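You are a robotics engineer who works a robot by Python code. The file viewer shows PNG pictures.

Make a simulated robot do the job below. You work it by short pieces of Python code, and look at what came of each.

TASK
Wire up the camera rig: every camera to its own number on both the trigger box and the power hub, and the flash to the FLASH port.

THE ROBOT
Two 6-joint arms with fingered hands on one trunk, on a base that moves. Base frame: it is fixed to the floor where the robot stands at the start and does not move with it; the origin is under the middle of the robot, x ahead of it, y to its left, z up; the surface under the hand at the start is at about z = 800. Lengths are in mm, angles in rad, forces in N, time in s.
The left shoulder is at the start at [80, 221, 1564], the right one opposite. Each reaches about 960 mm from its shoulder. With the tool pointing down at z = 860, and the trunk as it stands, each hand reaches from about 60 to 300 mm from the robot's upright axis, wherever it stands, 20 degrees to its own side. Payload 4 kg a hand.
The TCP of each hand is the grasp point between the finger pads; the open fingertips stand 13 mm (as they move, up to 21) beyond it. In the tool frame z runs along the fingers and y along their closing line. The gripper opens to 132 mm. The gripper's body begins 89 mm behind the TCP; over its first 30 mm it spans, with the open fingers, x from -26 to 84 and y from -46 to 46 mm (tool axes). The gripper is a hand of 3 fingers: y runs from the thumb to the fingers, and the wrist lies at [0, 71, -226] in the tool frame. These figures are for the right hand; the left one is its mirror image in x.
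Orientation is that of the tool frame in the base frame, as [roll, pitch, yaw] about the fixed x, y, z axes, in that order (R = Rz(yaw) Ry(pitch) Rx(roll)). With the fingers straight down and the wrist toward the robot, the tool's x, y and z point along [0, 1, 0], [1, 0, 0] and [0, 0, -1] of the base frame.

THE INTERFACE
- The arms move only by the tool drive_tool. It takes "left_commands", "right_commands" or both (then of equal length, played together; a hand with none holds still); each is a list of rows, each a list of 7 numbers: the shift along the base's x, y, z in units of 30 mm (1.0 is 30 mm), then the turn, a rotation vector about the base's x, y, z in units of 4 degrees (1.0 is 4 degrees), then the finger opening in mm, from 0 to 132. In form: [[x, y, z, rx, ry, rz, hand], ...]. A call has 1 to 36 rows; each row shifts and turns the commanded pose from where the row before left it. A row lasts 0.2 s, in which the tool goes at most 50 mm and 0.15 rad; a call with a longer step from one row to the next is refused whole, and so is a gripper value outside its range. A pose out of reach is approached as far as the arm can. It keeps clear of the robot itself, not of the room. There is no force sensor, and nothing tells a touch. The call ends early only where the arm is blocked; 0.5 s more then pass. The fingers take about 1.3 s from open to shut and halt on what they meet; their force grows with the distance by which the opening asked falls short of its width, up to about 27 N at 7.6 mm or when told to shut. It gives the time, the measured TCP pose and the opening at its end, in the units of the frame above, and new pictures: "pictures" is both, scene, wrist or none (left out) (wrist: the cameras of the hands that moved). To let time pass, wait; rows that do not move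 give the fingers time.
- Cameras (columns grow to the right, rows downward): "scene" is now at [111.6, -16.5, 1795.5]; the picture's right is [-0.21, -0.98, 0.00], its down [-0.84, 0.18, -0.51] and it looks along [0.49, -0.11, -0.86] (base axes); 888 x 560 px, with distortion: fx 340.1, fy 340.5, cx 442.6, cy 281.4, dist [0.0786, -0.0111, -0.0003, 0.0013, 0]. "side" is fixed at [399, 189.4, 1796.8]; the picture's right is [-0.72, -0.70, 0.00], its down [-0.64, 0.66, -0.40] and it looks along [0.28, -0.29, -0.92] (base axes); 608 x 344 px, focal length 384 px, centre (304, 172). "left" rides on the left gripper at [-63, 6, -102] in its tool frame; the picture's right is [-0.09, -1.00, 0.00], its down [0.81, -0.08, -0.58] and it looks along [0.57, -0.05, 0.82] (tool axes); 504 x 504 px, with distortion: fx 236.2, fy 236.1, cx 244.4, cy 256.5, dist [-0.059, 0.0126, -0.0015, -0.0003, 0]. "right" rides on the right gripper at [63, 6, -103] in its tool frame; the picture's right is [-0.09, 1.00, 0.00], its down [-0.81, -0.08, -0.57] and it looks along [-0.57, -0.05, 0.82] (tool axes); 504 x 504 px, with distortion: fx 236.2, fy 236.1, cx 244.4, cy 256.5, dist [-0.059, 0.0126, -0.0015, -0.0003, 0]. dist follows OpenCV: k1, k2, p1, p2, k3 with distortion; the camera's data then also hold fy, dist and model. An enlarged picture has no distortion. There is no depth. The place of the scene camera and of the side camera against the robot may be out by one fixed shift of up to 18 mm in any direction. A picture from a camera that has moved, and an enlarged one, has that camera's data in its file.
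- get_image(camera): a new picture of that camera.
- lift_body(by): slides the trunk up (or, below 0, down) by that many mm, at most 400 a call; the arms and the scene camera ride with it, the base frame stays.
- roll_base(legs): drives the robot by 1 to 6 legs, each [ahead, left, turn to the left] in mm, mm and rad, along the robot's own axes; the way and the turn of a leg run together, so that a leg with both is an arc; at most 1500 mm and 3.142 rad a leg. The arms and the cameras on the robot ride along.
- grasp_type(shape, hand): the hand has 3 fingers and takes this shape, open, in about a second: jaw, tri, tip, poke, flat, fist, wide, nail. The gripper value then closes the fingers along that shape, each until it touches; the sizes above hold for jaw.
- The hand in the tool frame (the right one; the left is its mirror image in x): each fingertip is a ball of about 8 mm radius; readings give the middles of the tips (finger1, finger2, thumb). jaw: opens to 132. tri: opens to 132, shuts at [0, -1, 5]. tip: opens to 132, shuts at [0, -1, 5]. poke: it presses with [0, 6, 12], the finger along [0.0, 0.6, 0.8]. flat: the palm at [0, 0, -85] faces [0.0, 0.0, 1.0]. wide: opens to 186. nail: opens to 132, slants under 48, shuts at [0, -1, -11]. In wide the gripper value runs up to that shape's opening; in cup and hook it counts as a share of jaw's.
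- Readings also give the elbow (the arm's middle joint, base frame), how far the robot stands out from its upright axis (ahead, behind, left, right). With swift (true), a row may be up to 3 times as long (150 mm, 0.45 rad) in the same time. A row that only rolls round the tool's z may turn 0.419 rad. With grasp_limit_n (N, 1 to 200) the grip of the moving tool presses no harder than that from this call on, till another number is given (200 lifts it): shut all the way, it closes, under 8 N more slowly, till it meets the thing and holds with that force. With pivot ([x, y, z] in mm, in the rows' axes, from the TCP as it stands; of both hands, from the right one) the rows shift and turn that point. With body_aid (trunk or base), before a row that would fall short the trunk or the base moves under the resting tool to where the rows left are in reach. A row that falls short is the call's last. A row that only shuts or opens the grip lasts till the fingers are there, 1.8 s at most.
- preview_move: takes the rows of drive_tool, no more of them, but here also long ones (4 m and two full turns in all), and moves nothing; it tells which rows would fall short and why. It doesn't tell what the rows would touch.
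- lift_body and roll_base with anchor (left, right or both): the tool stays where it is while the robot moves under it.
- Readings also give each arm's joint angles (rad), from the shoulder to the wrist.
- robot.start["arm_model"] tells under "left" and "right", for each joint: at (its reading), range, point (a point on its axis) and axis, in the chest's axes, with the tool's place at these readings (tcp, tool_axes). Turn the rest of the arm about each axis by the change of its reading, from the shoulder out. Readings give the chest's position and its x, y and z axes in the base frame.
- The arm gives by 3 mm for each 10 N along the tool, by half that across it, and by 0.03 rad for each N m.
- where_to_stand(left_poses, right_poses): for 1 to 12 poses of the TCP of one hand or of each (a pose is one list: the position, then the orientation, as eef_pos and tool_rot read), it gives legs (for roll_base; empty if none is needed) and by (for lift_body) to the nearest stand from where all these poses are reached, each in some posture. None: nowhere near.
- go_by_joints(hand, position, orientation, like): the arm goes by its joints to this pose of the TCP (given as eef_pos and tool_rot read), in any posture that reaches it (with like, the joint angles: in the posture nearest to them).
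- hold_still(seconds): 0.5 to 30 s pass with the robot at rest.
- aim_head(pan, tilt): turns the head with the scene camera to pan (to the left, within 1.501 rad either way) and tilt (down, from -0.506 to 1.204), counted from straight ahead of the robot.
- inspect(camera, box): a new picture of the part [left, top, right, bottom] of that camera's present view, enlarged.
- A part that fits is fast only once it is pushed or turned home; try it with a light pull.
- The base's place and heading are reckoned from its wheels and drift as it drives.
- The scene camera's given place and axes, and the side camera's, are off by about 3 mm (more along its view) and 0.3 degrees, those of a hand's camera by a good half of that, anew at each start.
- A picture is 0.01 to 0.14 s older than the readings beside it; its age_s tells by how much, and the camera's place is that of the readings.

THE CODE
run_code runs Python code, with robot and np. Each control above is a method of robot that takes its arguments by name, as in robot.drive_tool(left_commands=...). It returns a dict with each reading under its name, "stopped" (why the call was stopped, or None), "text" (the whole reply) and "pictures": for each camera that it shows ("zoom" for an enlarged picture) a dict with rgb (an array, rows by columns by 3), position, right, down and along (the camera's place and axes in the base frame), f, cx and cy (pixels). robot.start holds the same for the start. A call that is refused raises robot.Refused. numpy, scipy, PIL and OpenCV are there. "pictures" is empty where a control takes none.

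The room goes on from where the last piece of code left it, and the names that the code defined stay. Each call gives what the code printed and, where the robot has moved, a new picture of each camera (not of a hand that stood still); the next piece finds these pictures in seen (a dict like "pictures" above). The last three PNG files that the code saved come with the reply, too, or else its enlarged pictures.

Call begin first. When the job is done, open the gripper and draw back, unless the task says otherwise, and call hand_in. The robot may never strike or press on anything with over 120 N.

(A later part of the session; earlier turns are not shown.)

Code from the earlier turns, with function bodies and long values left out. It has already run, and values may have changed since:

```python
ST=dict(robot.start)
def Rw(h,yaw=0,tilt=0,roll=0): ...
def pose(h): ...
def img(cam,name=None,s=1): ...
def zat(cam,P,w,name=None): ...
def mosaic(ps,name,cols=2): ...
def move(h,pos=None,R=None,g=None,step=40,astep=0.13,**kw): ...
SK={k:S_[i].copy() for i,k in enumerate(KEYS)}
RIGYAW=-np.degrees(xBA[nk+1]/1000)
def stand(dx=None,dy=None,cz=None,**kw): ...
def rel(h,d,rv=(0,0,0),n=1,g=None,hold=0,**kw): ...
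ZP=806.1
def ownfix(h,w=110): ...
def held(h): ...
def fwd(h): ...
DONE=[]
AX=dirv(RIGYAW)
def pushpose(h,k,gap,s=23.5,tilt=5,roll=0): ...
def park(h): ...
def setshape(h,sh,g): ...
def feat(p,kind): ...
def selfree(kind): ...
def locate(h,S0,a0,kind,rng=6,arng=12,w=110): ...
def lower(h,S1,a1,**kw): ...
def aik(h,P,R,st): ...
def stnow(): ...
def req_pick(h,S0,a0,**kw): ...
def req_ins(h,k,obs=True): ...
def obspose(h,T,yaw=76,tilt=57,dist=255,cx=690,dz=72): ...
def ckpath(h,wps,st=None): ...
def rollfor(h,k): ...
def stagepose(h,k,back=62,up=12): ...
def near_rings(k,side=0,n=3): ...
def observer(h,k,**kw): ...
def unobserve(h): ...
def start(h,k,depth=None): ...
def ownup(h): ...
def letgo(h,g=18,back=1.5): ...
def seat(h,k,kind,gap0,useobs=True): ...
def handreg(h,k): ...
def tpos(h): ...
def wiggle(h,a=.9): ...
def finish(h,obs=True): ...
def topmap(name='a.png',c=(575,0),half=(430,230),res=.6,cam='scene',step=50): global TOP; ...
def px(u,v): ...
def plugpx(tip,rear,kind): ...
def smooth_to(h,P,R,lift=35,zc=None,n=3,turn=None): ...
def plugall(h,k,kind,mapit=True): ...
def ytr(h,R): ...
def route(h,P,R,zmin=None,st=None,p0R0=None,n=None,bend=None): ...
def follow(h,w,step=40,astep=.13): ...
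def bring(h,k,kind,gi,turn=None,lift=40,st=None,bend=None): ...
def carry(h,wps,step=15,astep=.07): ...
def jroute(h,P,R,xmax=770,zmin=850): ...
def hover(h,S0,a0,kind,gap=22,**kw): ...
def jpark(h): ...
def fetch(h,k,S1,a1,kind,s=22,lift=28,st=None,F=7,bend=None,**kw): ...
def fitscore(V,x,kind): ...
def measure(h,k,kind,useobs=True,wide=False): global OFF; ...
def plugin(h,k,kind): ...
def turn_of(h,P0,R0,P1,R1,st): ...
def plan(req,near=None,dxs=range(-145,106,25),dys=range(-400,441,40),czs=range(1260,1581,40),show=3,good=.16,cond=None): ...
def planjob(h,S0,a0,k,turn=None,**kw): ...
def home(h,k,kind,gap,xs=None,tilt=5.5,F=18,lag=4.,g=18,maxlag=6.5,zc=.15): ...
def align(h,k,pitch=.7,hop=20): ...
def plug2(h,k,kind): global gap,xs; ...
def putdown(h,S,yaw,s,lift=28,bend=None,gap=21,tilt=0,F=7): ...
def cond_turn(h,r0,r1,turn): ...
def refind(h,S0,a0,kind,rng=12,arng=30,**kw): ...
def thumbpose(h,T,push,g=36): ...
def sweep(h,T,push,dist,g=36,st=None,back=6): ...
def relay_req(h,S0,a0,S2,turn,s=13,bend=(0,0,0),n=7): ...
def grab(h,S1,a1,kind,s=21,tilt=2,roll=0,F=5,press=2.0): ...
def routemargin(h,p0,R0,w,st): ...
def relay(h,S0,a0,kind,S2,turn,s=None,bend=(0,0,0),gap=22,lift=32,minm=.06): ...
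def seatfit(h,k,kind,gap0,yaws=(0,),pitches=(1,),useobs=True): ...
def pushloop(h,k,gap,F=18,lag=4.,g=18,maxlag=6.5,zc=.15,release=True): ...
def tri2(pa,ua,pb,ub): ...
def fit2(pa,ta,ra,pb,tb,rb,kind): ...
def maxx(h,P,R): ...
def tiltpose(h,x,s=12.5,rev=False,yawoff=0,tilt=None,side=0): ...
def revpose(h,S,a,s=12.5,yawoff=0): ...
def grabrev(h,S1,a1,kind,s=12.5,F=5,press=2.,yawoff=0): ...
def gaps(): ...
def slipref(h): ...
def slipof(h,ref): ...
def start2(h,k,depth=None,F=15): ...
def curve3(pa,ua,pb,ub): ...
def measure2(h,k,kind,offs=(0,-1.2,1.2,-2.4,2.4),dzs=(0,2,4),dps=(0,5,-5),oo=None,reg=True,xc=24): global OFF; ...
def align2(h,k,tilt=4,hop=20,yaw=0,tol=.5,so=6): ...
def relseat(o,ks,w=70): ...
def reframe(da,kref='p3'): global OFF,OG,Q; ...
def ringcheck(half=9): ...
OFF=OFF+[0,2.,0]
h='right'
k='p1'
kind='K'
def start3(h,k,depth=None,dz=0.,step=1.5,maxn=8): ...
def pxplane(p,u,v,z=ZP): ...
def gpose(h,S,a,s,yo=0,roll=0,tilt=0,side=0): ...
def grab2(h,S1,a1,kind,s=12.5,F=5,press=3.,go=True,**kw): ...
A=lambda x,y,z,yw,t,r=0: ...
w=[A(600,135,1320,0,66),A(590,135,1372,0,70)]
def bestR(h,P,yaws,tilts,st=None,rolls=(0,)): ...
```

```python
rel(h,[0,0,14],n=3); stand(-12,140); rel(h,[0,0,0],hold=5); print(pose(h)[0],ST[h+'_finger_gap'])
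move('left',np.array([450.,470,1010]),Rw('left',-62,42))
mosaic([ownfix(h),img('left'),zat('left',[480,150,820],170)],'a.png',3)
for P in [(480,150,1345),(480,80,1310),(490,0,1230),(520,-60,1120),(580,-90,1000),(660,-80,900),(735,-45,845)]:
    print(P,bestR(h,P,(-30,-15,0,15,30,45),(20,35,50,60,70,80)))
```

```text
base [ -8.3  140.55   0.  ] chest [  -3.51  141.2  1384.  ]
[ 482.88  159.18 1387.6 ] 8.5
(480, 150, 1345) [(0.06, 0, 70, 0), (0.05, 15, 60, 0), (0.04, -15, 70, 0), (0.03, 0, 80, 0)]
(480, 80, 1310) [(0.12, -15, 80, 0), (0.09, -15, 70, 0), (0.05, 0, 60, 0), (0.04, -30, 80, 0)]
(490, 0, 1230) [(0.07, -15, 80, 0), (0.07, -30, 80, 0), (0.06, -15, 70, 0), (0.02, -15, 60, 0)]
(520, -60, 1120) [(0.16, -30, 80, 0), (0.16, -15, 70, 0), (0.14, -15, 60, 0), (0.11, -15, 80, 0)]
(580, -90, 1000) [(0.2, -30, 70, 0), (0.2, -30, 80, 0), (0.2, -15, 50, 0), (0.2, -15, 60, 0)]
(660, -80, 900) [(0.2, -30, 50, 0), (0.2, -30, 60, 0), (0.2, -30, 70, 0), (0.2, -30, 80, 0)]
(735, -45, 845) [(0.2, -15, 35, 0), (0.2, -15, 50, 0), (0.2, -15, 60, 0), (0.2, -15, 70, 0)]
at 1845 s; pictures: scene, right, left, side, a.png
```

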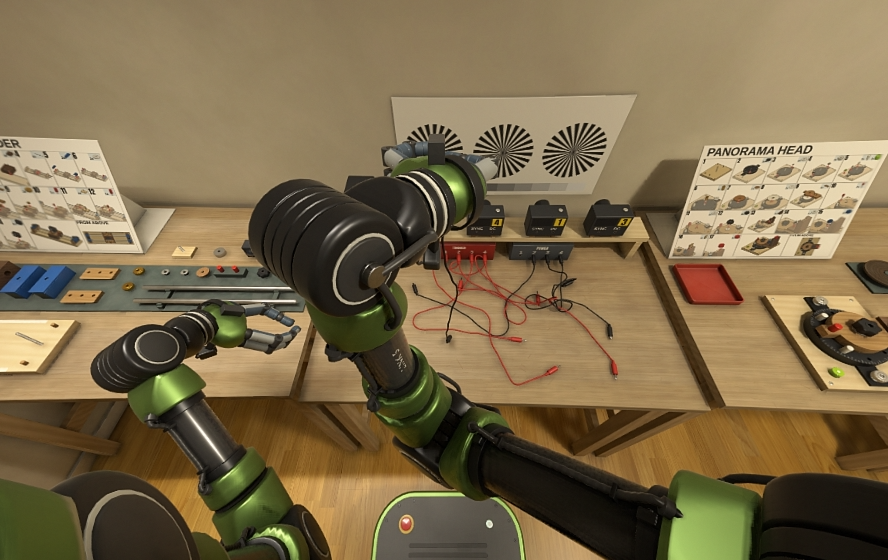

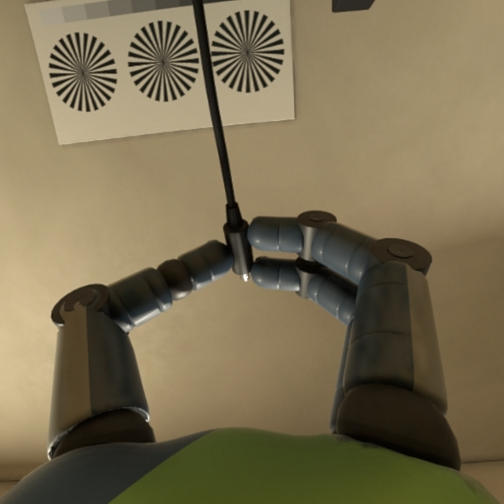

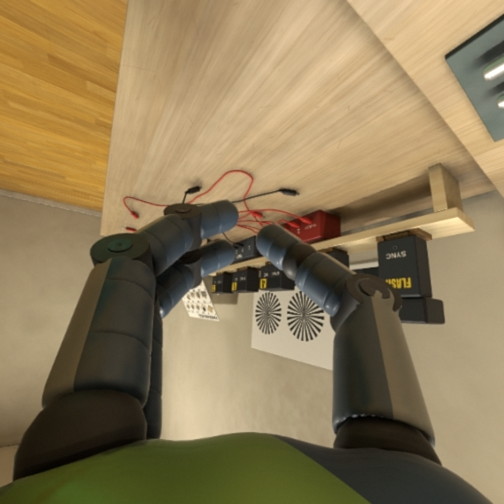

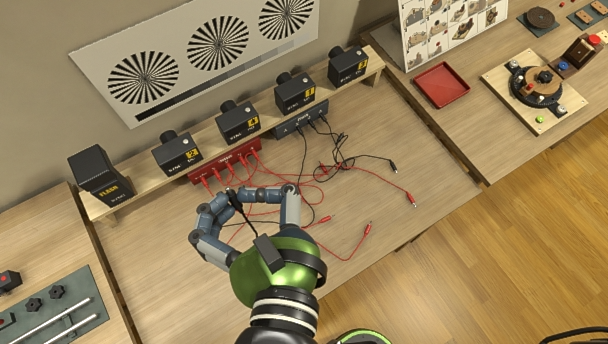

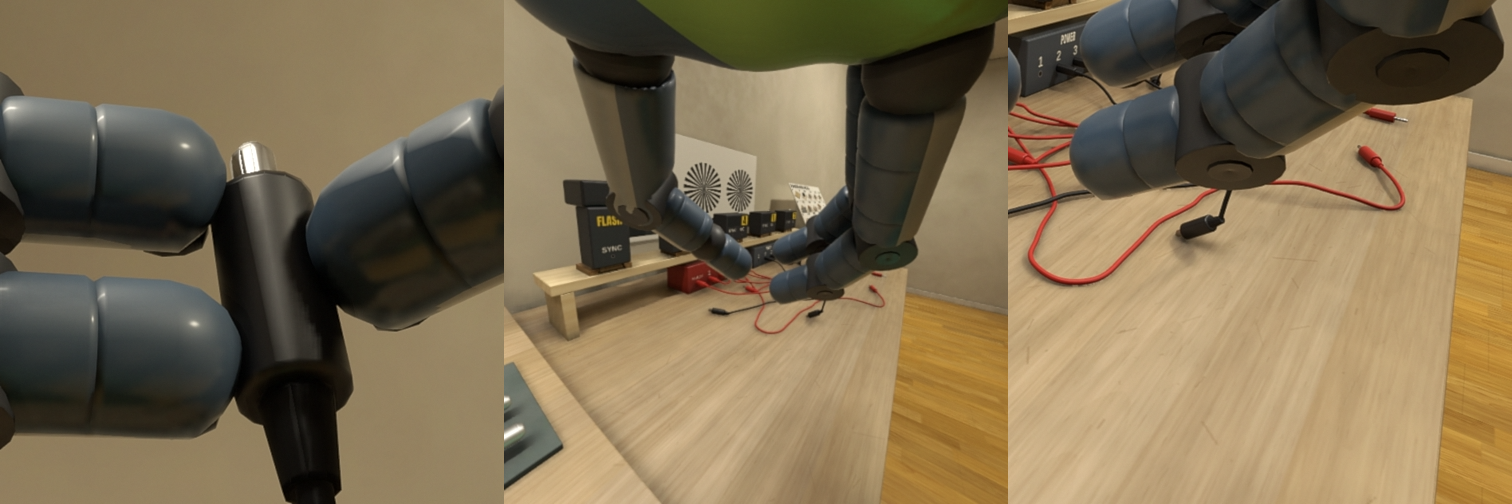

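```python
w=[A(480,140,1340,-5,72),A(475,70,1290,-15,76),A(475,-30,1215,-20,76),A(500,-95,1135,-20,70),A(560,-105,1050,-18,60),A(630,-85,960,-12,45)]
print(ckpath(h,w),[float(round(aik(h,*a,stnow())[0],2)) for a in w])
if ckpath(h,w)[0]>.01: ok=carry(h,w,step=14)
mosaic([ownfix(h),img('left'),zat('left',[480,50,820],170)],'a.png',3)
```

```text
(0.04, array([-0.23,  0.17,  0.  ,  1.81, -0.95, -1.59, -1.06])) [0.06, 0.13, 0.04, 0.09, 0.24, 0.42]
carried to [629.18 -84.79 959.9 ] 8.5
at 1857 s; pictures: scene, right, side, a.png
```

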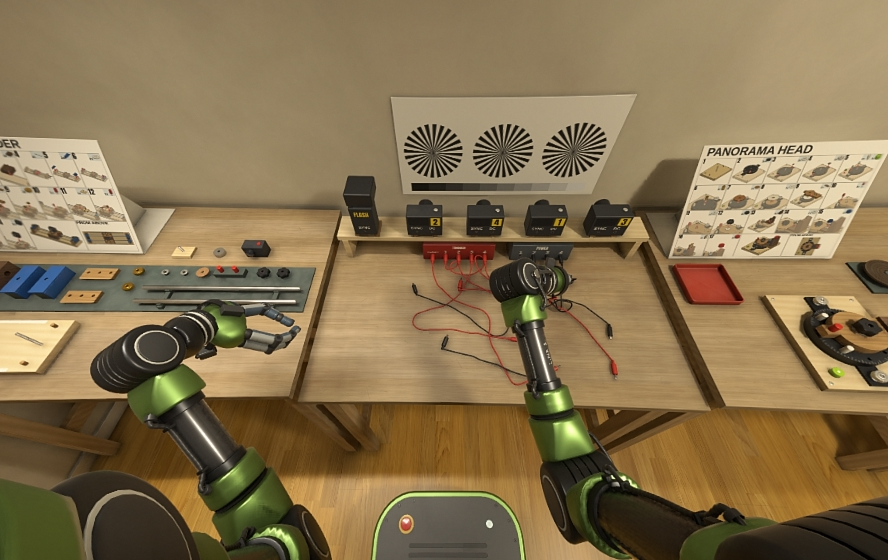

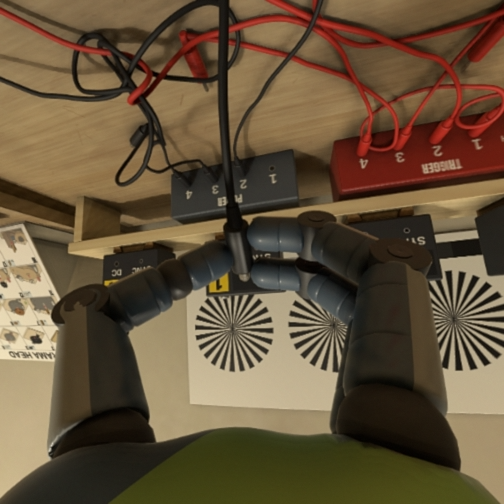

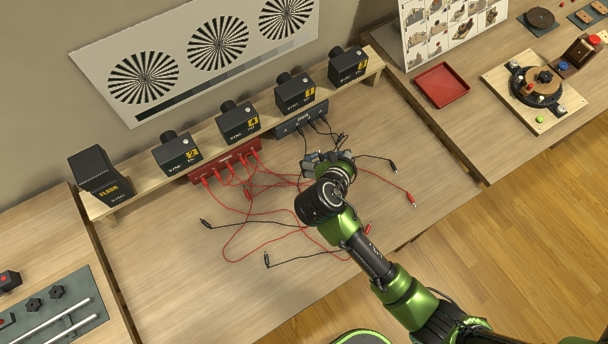

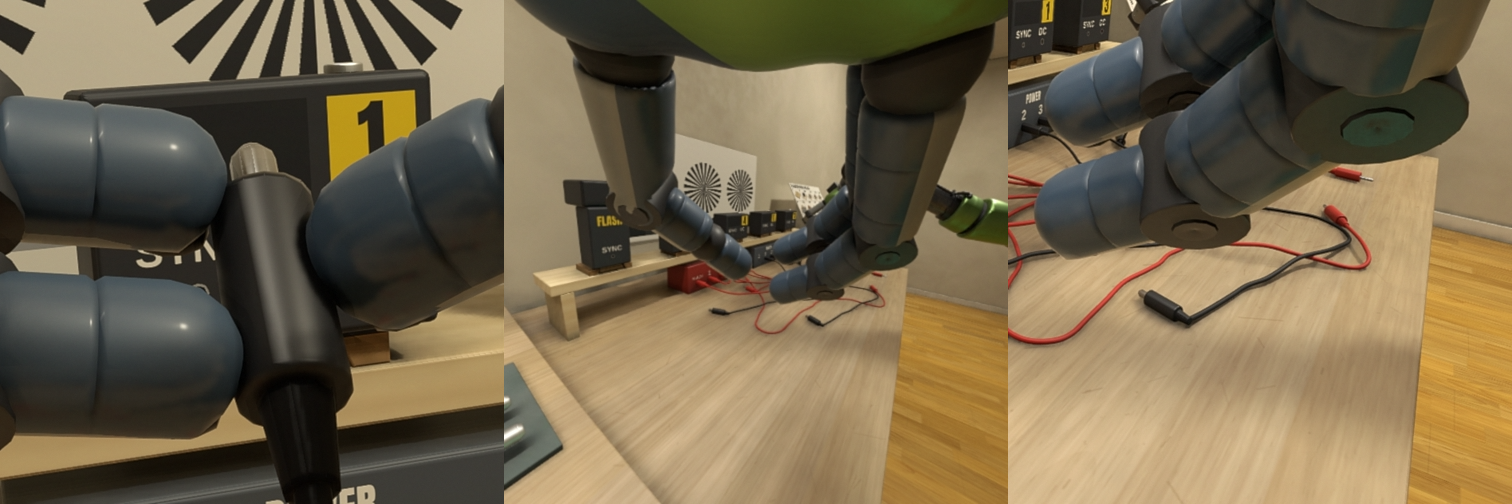

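```python
stand(100,115,anchor=h); park('left')
w=[A(700,-62,880,0,20),A(738,-48,835,4,4),A(740,-48,803,4,0,-1.5)]; print(ckpath(h,w))
ok=carry(h,w,step=12); rel(h,[0,0,800-pose(h)[0][2]],hold=2); rel(h,[0,0,0],g=21,hold=2); rel(h,[-4,0,14],n=2,hold=3)
p0,R0=pose(h); S0=np.array([p0[0]+15,p0[1],ZP]); S1,a1,sc,p,im=locate(h,S0,8,kind,rng=8,arng=14); print(S1,a1,sc); mosaic([im,img(h)],'a.png')
```

```text
base [ 99.57 113.75   0.01] chest [ 102.87  116.71 1383.  ]
(0.21, array([-0.24,  0.56,  0.  ,  0.95, -0.71, -1.64, -1.41]))
carried to [739.18 -47.89 804.6 ] 8.4
[749.94 -47.22 806.1 ] 6.9649789822811785 0.9272727272727272
at 1871 s; pictures: scene, right, left, side, a.png
```

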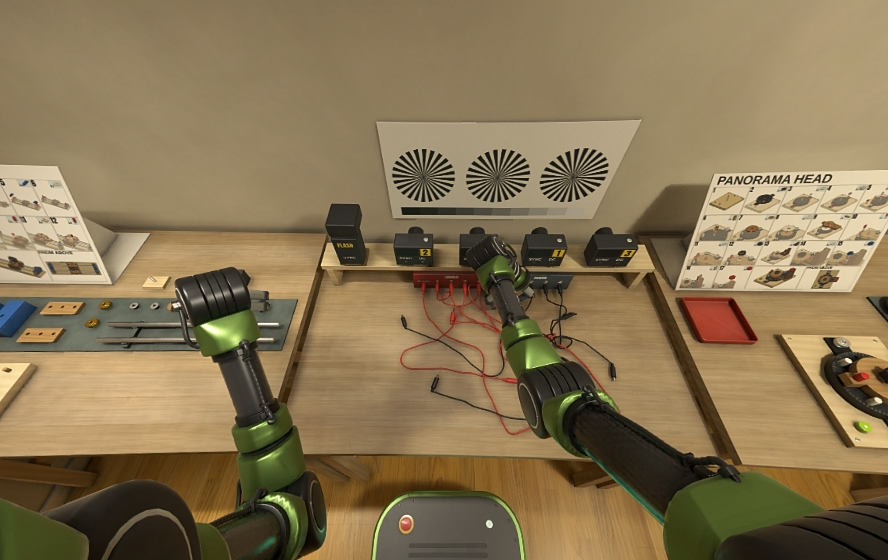

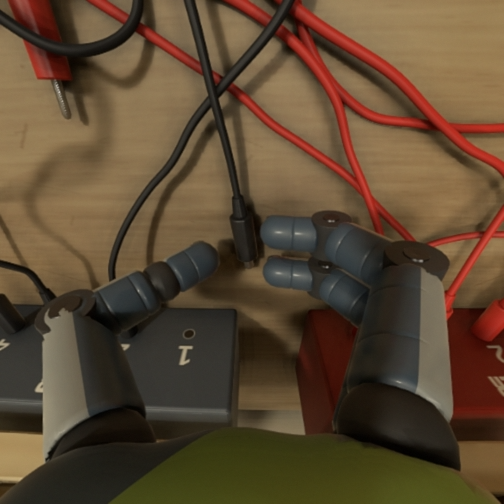

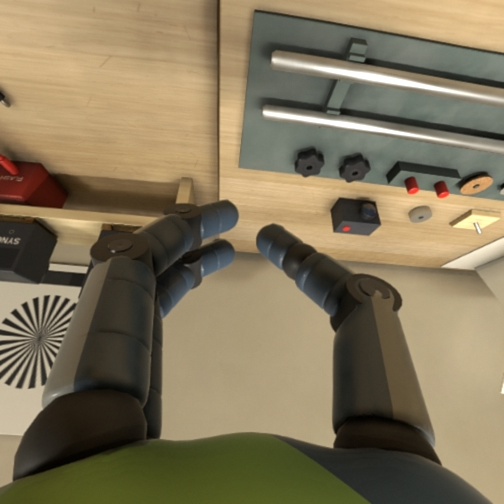

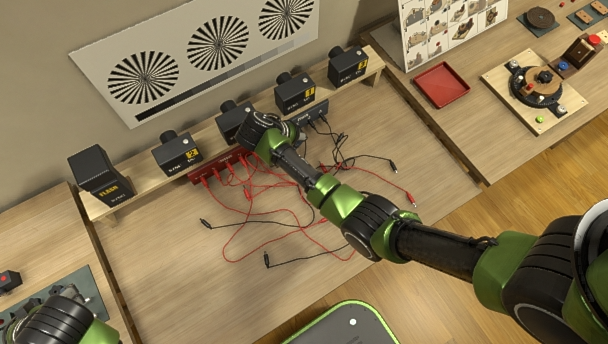

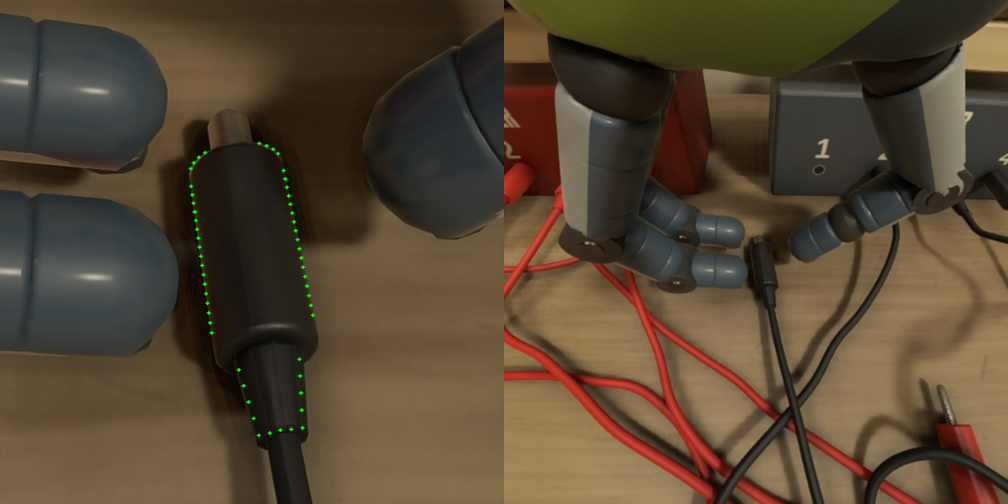

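```python
gi=grab2(h,S1,a1,kind,s=19.5,tilt=1.5,press=3.2); mosaic(gi,'a.png',3)
```

```text
grab [749.67 -46.72 806.1 ] 6.9 0.98 [ -0.22   0.64 -13.85]
grab [749.17 -46.93 806.1 ] 7.1 0.95 [-0.04 -0.45 -7.51]
down [730.63 -49.14 797.5 ]
shut [730.61 -48.22 797.1 ] 8.8
gap 7.9
at 1877 s; pictures: scene, right, side, a.png
```

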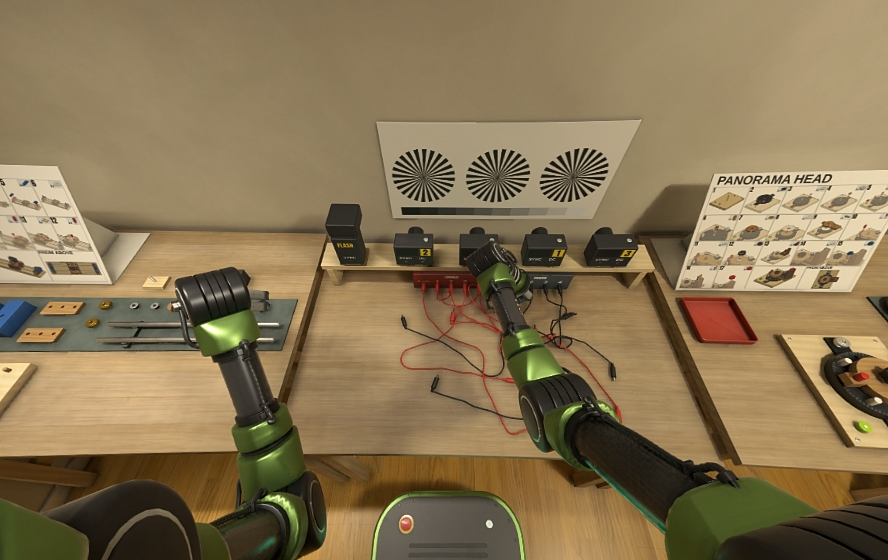

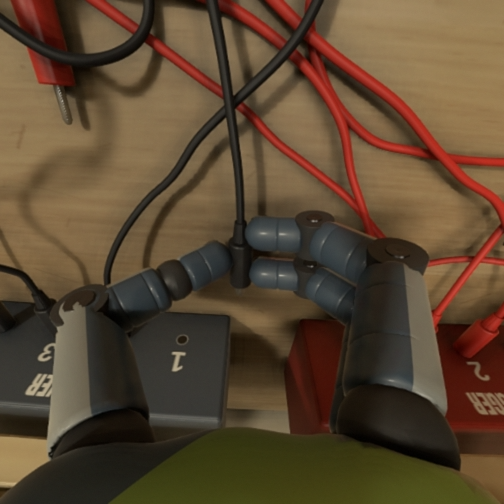

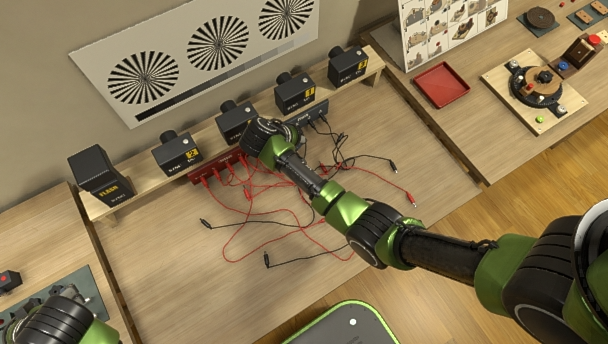

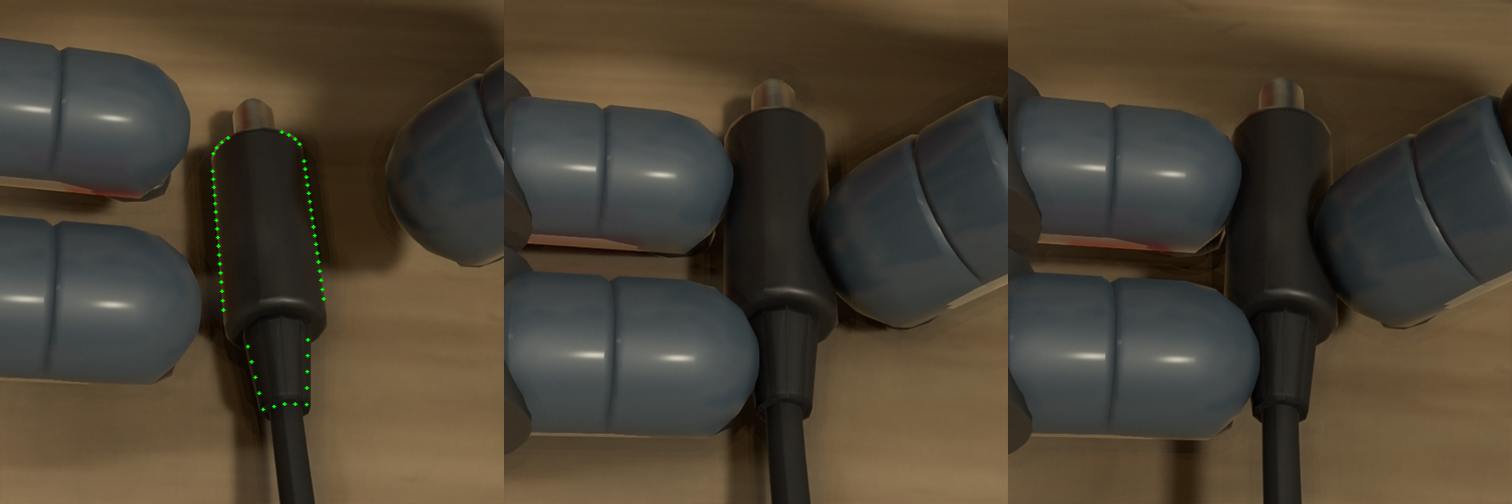

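```python
P,R=stagepose(h,k,up=12,back=50); ok=carry(h,[(P+[0,10,0],Rw(h,13,4))],step=10)
observer(h,k,dz=85); ims=measure2(h,k,kind,offs=(0,-1.2,1.2),dzs=(0,2),dps=(0,-5,5))
ok=align2(h,k,tilt=3.8,hop=8); print(ok,ST[h+'_finger_gap']); mosaic(ims+[ownfix(h,120)],'a.png',3)
```

```text
carried to [712.26 -73.05 827.9 ] 8.5
obs path 0.17
reg [-0.46  1.97 -0.19] ['p1'] [0.3  2.02 0.27] ['p1']
in hand [-18.58  -3.4   -8.37] tip [-28.02  -4.41  -8.31] [6.64 3.89] q 0.86 [0.85 0.92] 0
in hand [-18.55  -3.4   -8.4 ] tip [-27.99  -4.4   -8.34] [6.71 3.88] q 0.85 [0.84 0.93] 0
in hand [-18.53  -3.4   -8.41] tip [-27.97  -4.4   -8.35] [6.69 3.85] q 0.82 [0.84 0.93] 0
in hand [-18.64  -3.43  -8.41] tip [-28.08  -4.45  -8.39] [6.57 4.1 ] q 0.86 [0.87 0.76] -1.2
in hand [-18.62  -3.43  -8.42] tip [-28.07  -4.44  -8.41] [6.62 4.1 ] q 0.86 [0.87 0.76] -1.2
align [-57.71  12.32  14.28] [6.64 3.89] [-0.07  0.44 -7.44] hand [5.3 3.8 0.1]
servo [-7.05  1.13 -0.76] [-0.75  3.39] ['p1']
servo [-7.37  0.02 -0.46] [-0.8  3.4] ['p1']
True 8.0
at 1889 s; pictures: scene, right, left, side, a.png
```

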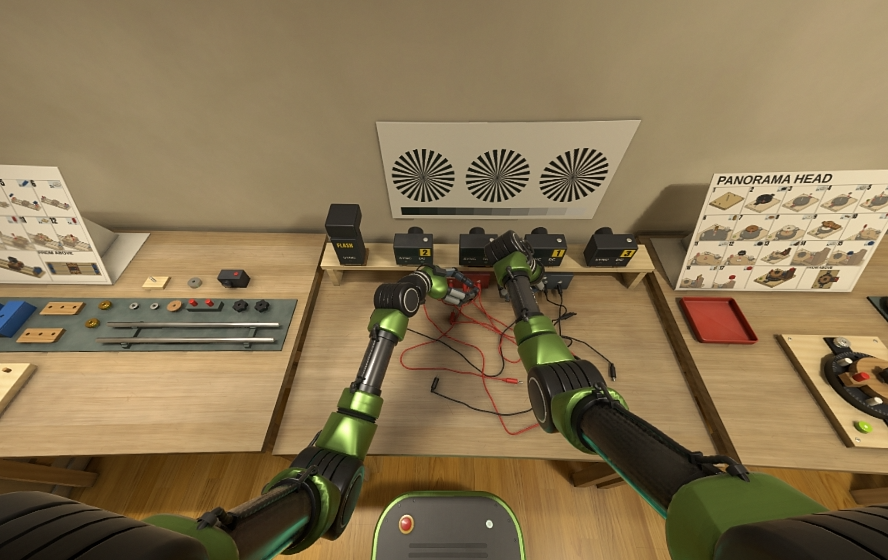

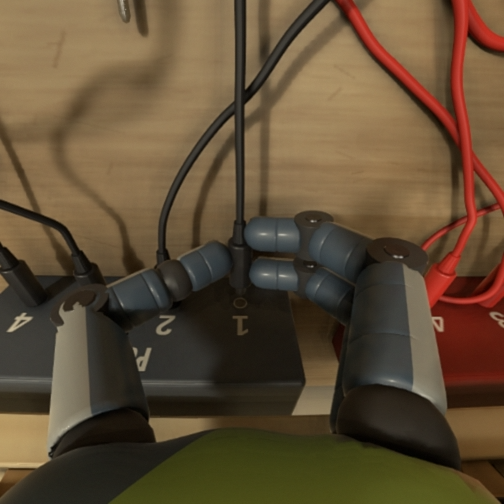

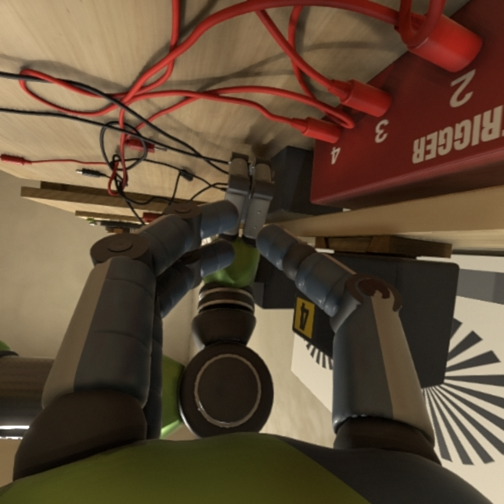

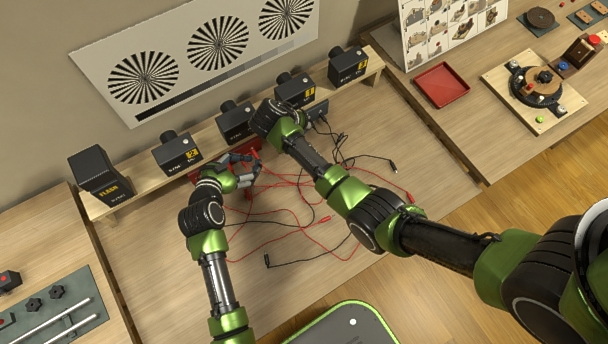

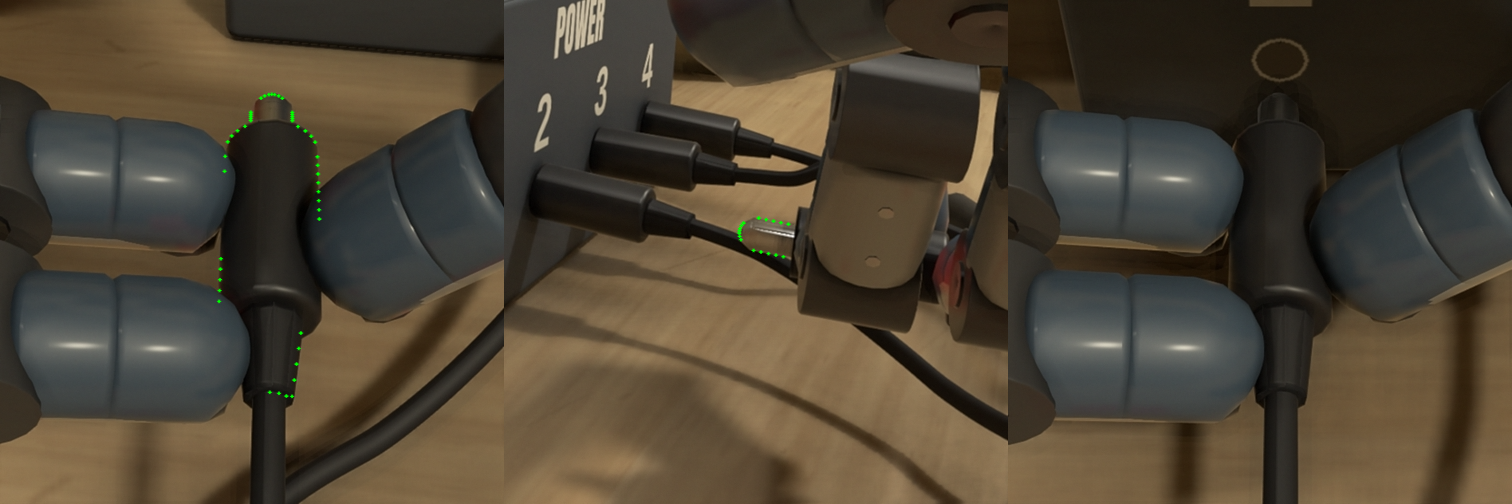

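```python
dp,sl,lag,ims=start3(h,k,depth=4.5,dz=.3)
if held(h) and dp>3:
    rel(h,-max(0,lag-2.2)*AX,hold=1); letgo(h); gap,xs,im2=seatfit(h,k,kind,9.5-dp,pitches=(2,6)); ims+=im2
mosaic(ims,'a.png',3)
```

```text
depth/slip/lag 0.5/s0.3/l0.7 1.5/s0.4/l1.1 1.6/s0.6/l2.3 2.9/s1.8/l1.3 3.1/s2.1/l2.4 3.0/s2.8/l3.2 gap 7.6
seat p1 gap 6.4 lat 0.1 z -0.4 angles [0.47 2.21] tip [ 3.1   0.28 -0.07] q 0.86 sc 1.74 [] []
at 1906 s; pictures: scene, right, side, a.png
```

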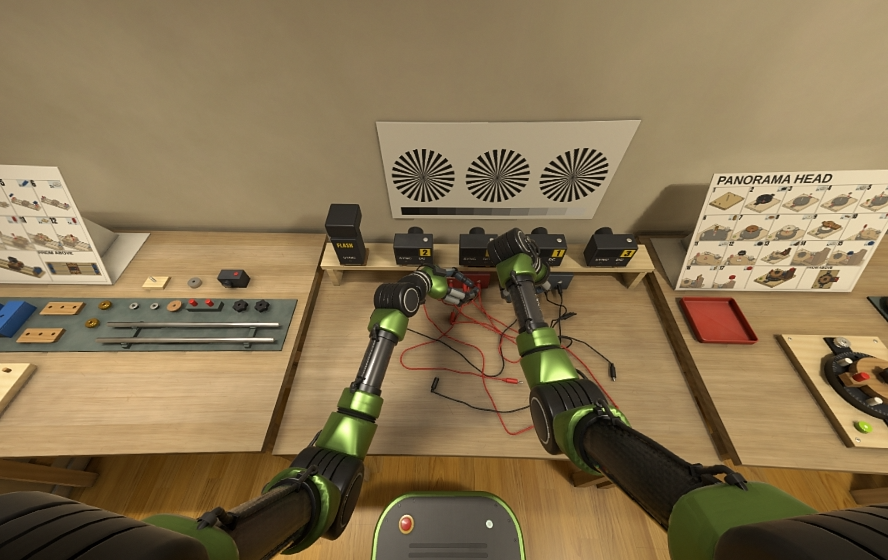

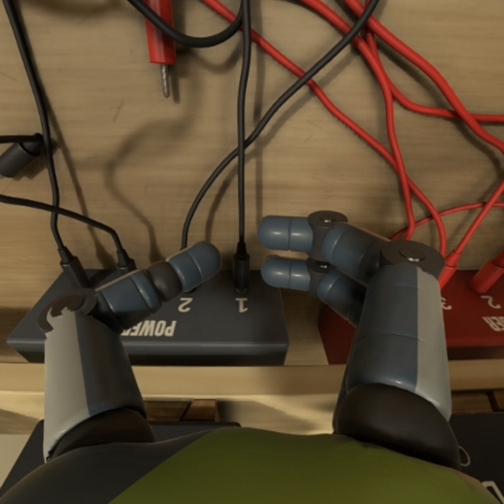

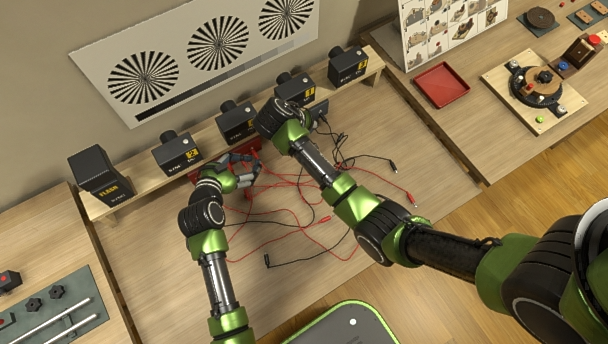

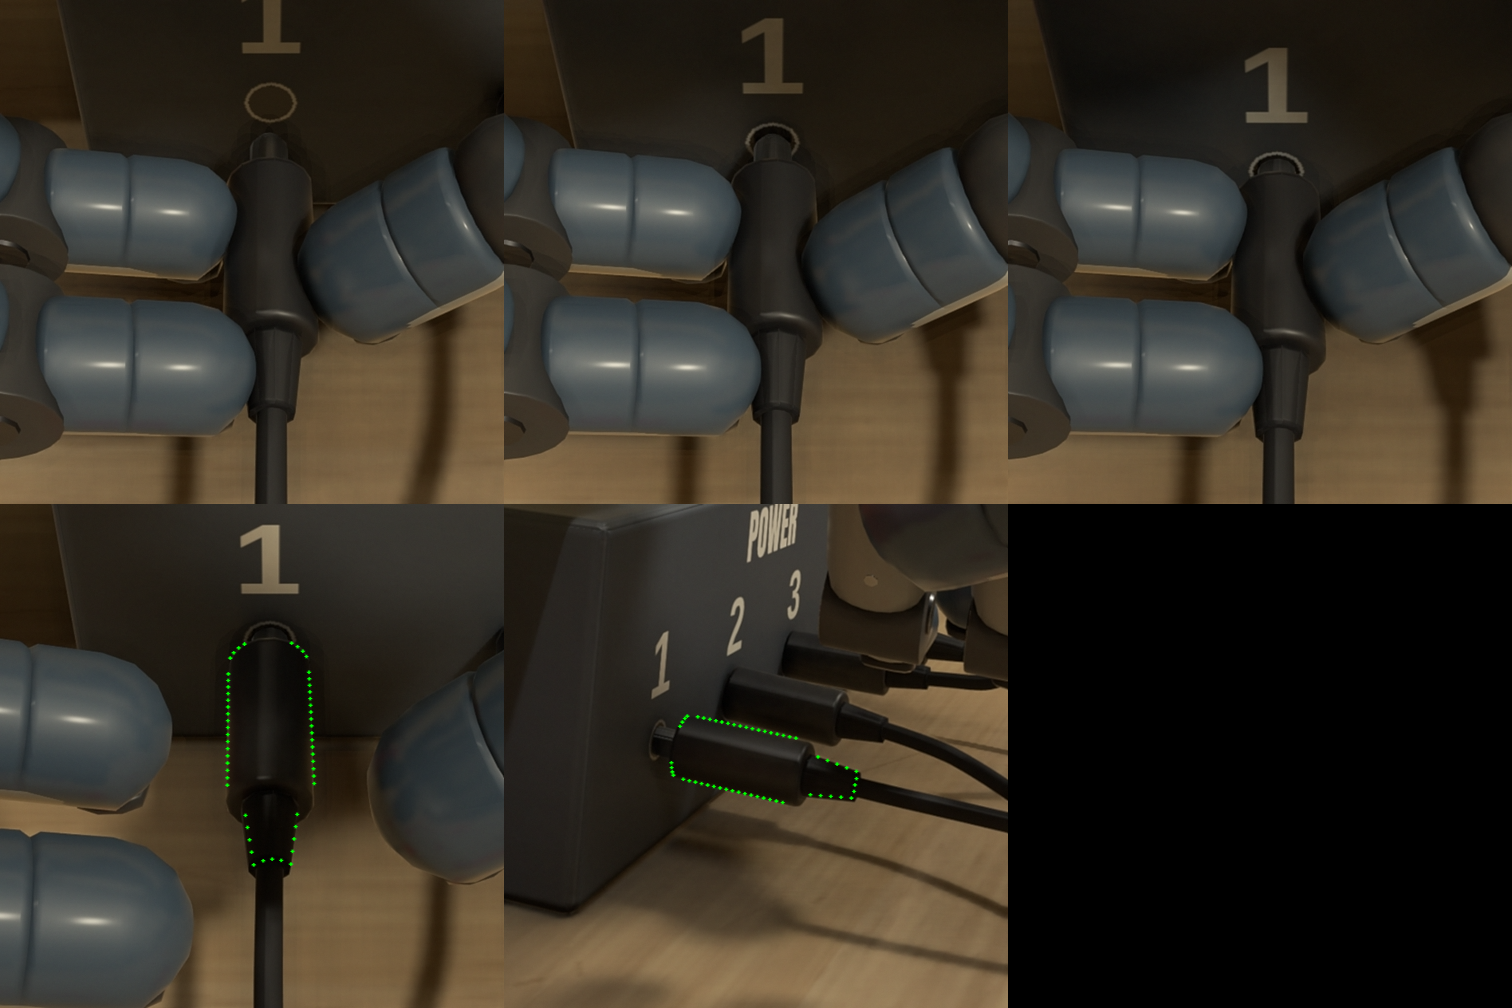

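```python
im3=home(h,k,kind,gap,xs); gap,xs,im4=seat(h,k,kind,0); ims=relseat('left',['p1','p2','p3']); mosaic(im3+im4[:1]+ims,'a.png',3)
```

```text
regrip error [-0.26 -0.5   0.58] [ 0.1  -0.01  0.1 ] droop [-0.01 -0.66 -1.14]
push 6.0:[4.1, -0.9, -0.1] 9.3:[7.1, -2.2, -0.6] gap was 5.7 6.9
seat p1 gap 1.6 lat 0.7 z 1.0 angles [-2.32  0.31] q 0.88 [] []
p1 [-0.78  0.01  0.67] [0.35 0.74] 0.96
p2 [-0.87 -0.01  0.71] [-1.22  3.32] 0.82
p3 [-0.84 -0.01  0.87] [-0.95  0.83] 0.93
at 1931 s; pictures: scene, right, side, a.png
```

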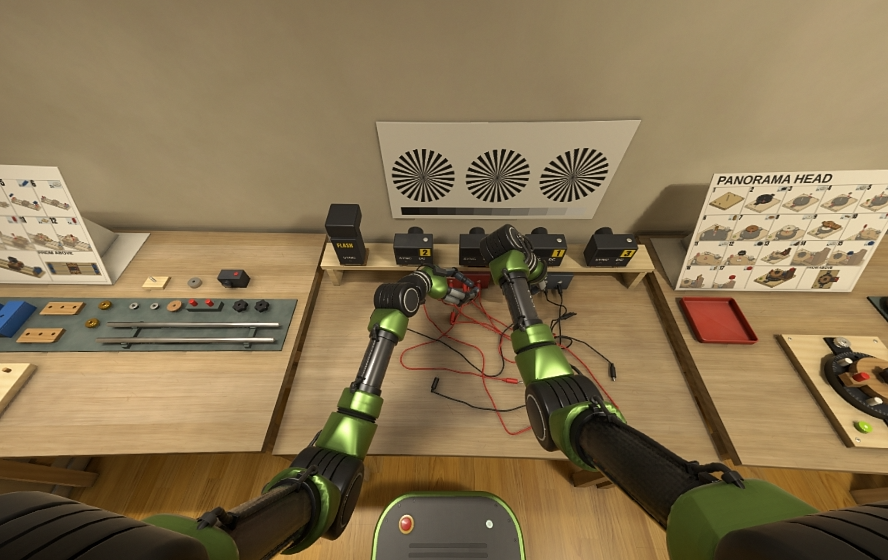

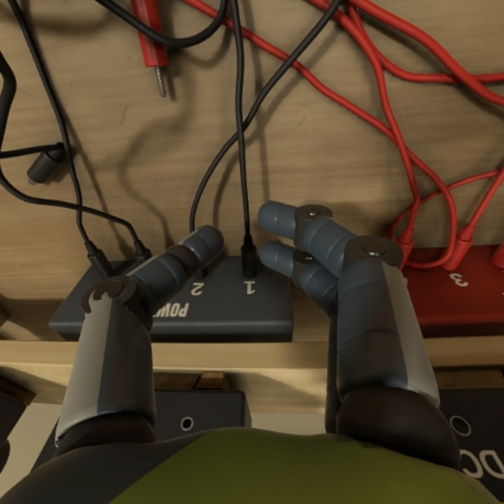

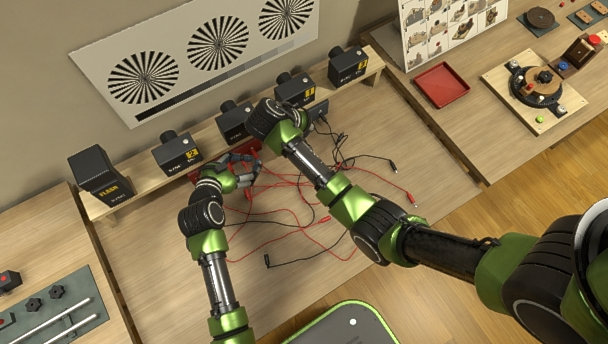

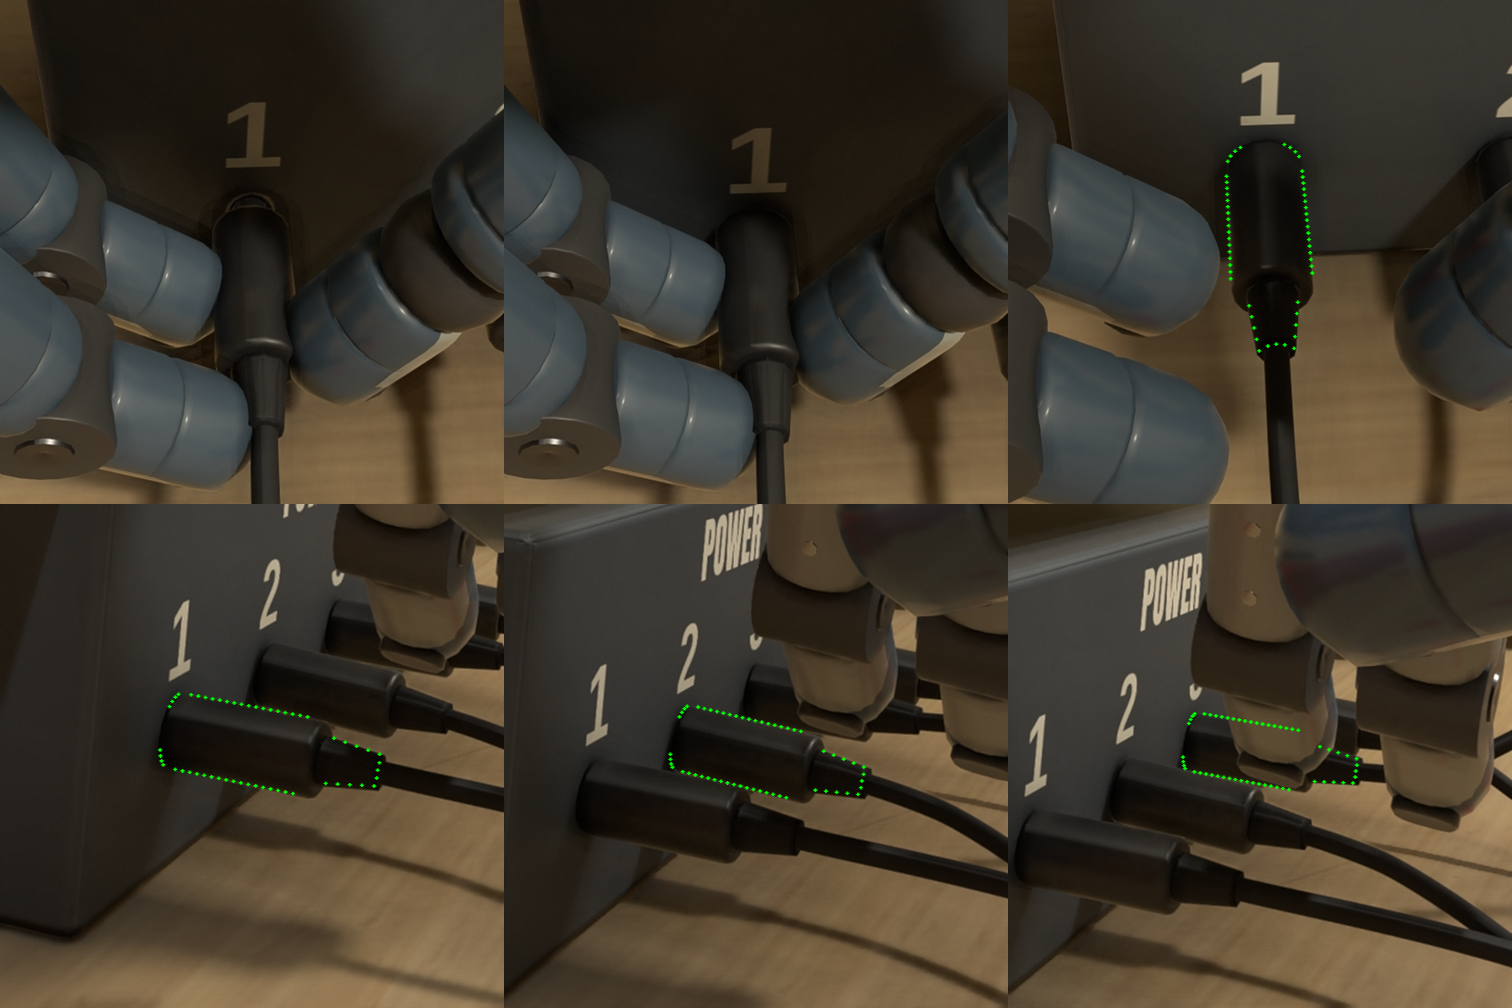

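```python
DONE.append('p1')
def jawat(h,k,kind,gap=0,tilt=5.5,g=18,s=None):
    s=s or (23. if kind=='R' else 22.3)
    R=Rw(h,RIGYAW,tilt,rollfor(h,k)[1]); P=SK[k]-(gap+s)*AX+[0,0,.3]-R@[0,-.5,4.4]-OFF
    move(h,P+[-3,0,24],R,g=g,step=15); rel(h,[0,0,0],hold=1)
    for i in range(5):
        d=P-tpos(h)
        if i>0 and np.linalg.norm(d)<.9: break
        rel(h,d,n=3 if i==0 else 1,hold=3)
def tug(h,k,kind,F=2.5,dist=3.5):
    jawat(h,k,kind); rel(h,[0,0,0],g=0,grasp_limit_n=F,hold=2); a=ownup(h); x0=tpos(h)
    rel(h,-dist*AX,n=3,hold=3); b=ownup(h); print('moved',tpos(h)-x0,'gap',ST[h+'_finger_gap']); letgo(h,back=0); return [a,b]
ims=tug(h,k,kind); ims2=relseat('left',['p1','p2']); mosaic(ims+ims2,'a.png',2)
```

```text
moved [-2.71  1.29  1.43] gap 5.4
p1 [-0.82  0.    0.68] [-0.62  0.1 ] 0.84
p2 [-1.47 -0.    0.74] [-3.8  2.7] 0.84
at 1944 s; pictures: scene, right, side, a.png
```

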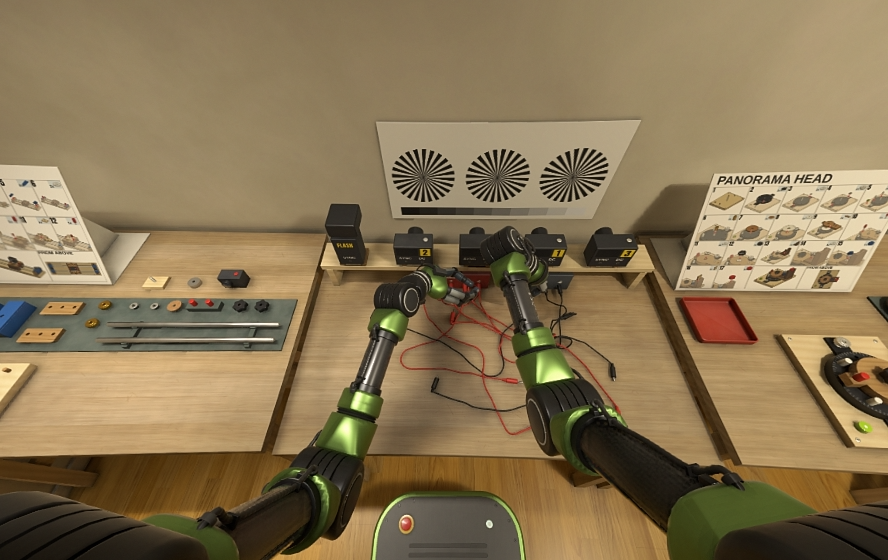

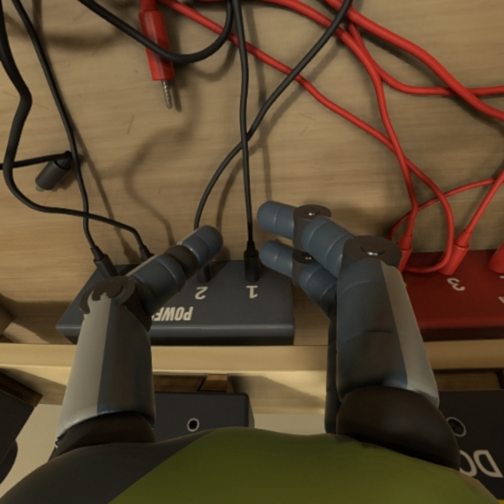

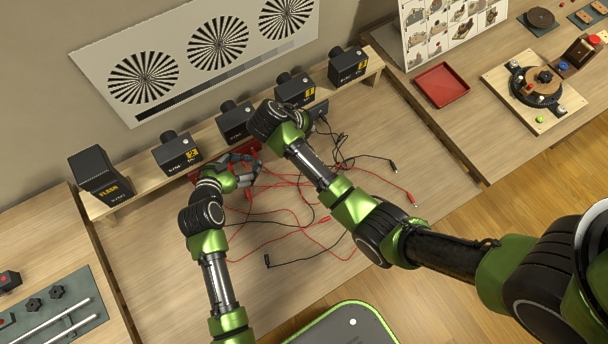

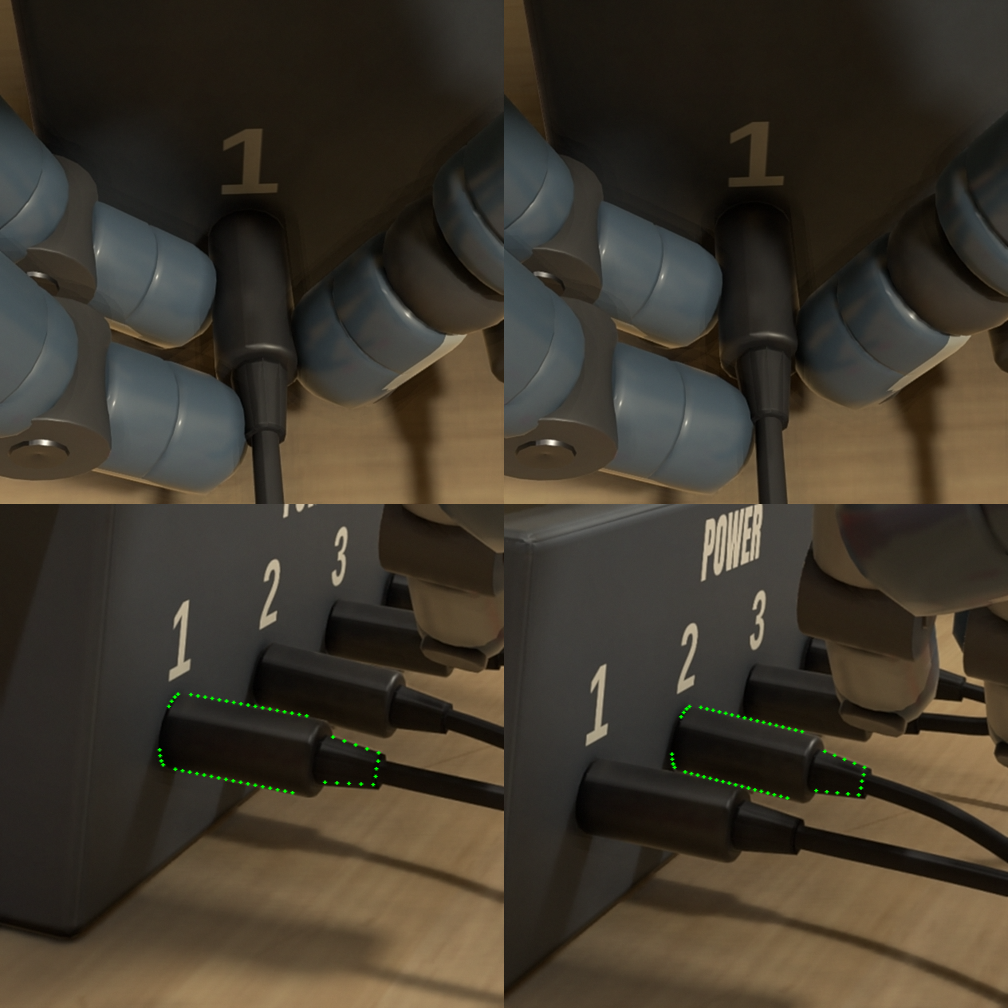

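```python
def firm(h,k,kind,L=4.5):
    jawat(h,k,kind); rel(h,[0,0,0],g=0,grasp_limit_n=18,hold=2); a=ownup(h); x0=tpos(h)
    rel(h,L*AX+[0,0,.15*L],n=4,hold=2); wiggle(h); d=tpos(h)-x0; b=ownup(h); rel(h,-(L-.7)*AX-[0,0,.15*L],n=2,hold=1)
    rel(h,[0,0,0],g=0,grasp_limit_n=2.5,hold=3); x1=tpos(h); rel(h,-3.5*AX,n=3,hold=3); c=ownup(h); print(k,'push moved',d,'pull moved',tpos(h)-x1,'gap',ST[h+'_finger_gap']); letgo(h,back=0); return [a,b,c]
ims=firm(h,'p2','K'); rel(h,[-15,0,25],n=2,hold=1); ims2=relseat('left',['p1','p2','p3','p4']); mosaic(ims+ims2[1:],'a.png',3)
```

```text
p2 push moved [ 1.79  0.73 -0.42] pull moved [-1.49 -1.47 -1.96] gap 7.4
p1 [-1.28 -0.    0.11] [-1.    0.02] 0.85
p2 [-1.02 -0.01  0.21] [-1.17  1.62] 0.87
p3 [-0.94 -0.01  0.83] [-1.07  2.09] 0.85
p4 [-2.15 -0.   -0.33] [-0.81  2.63] 0.89
at 1963 s; pictures: scene, right, side, a.png
```

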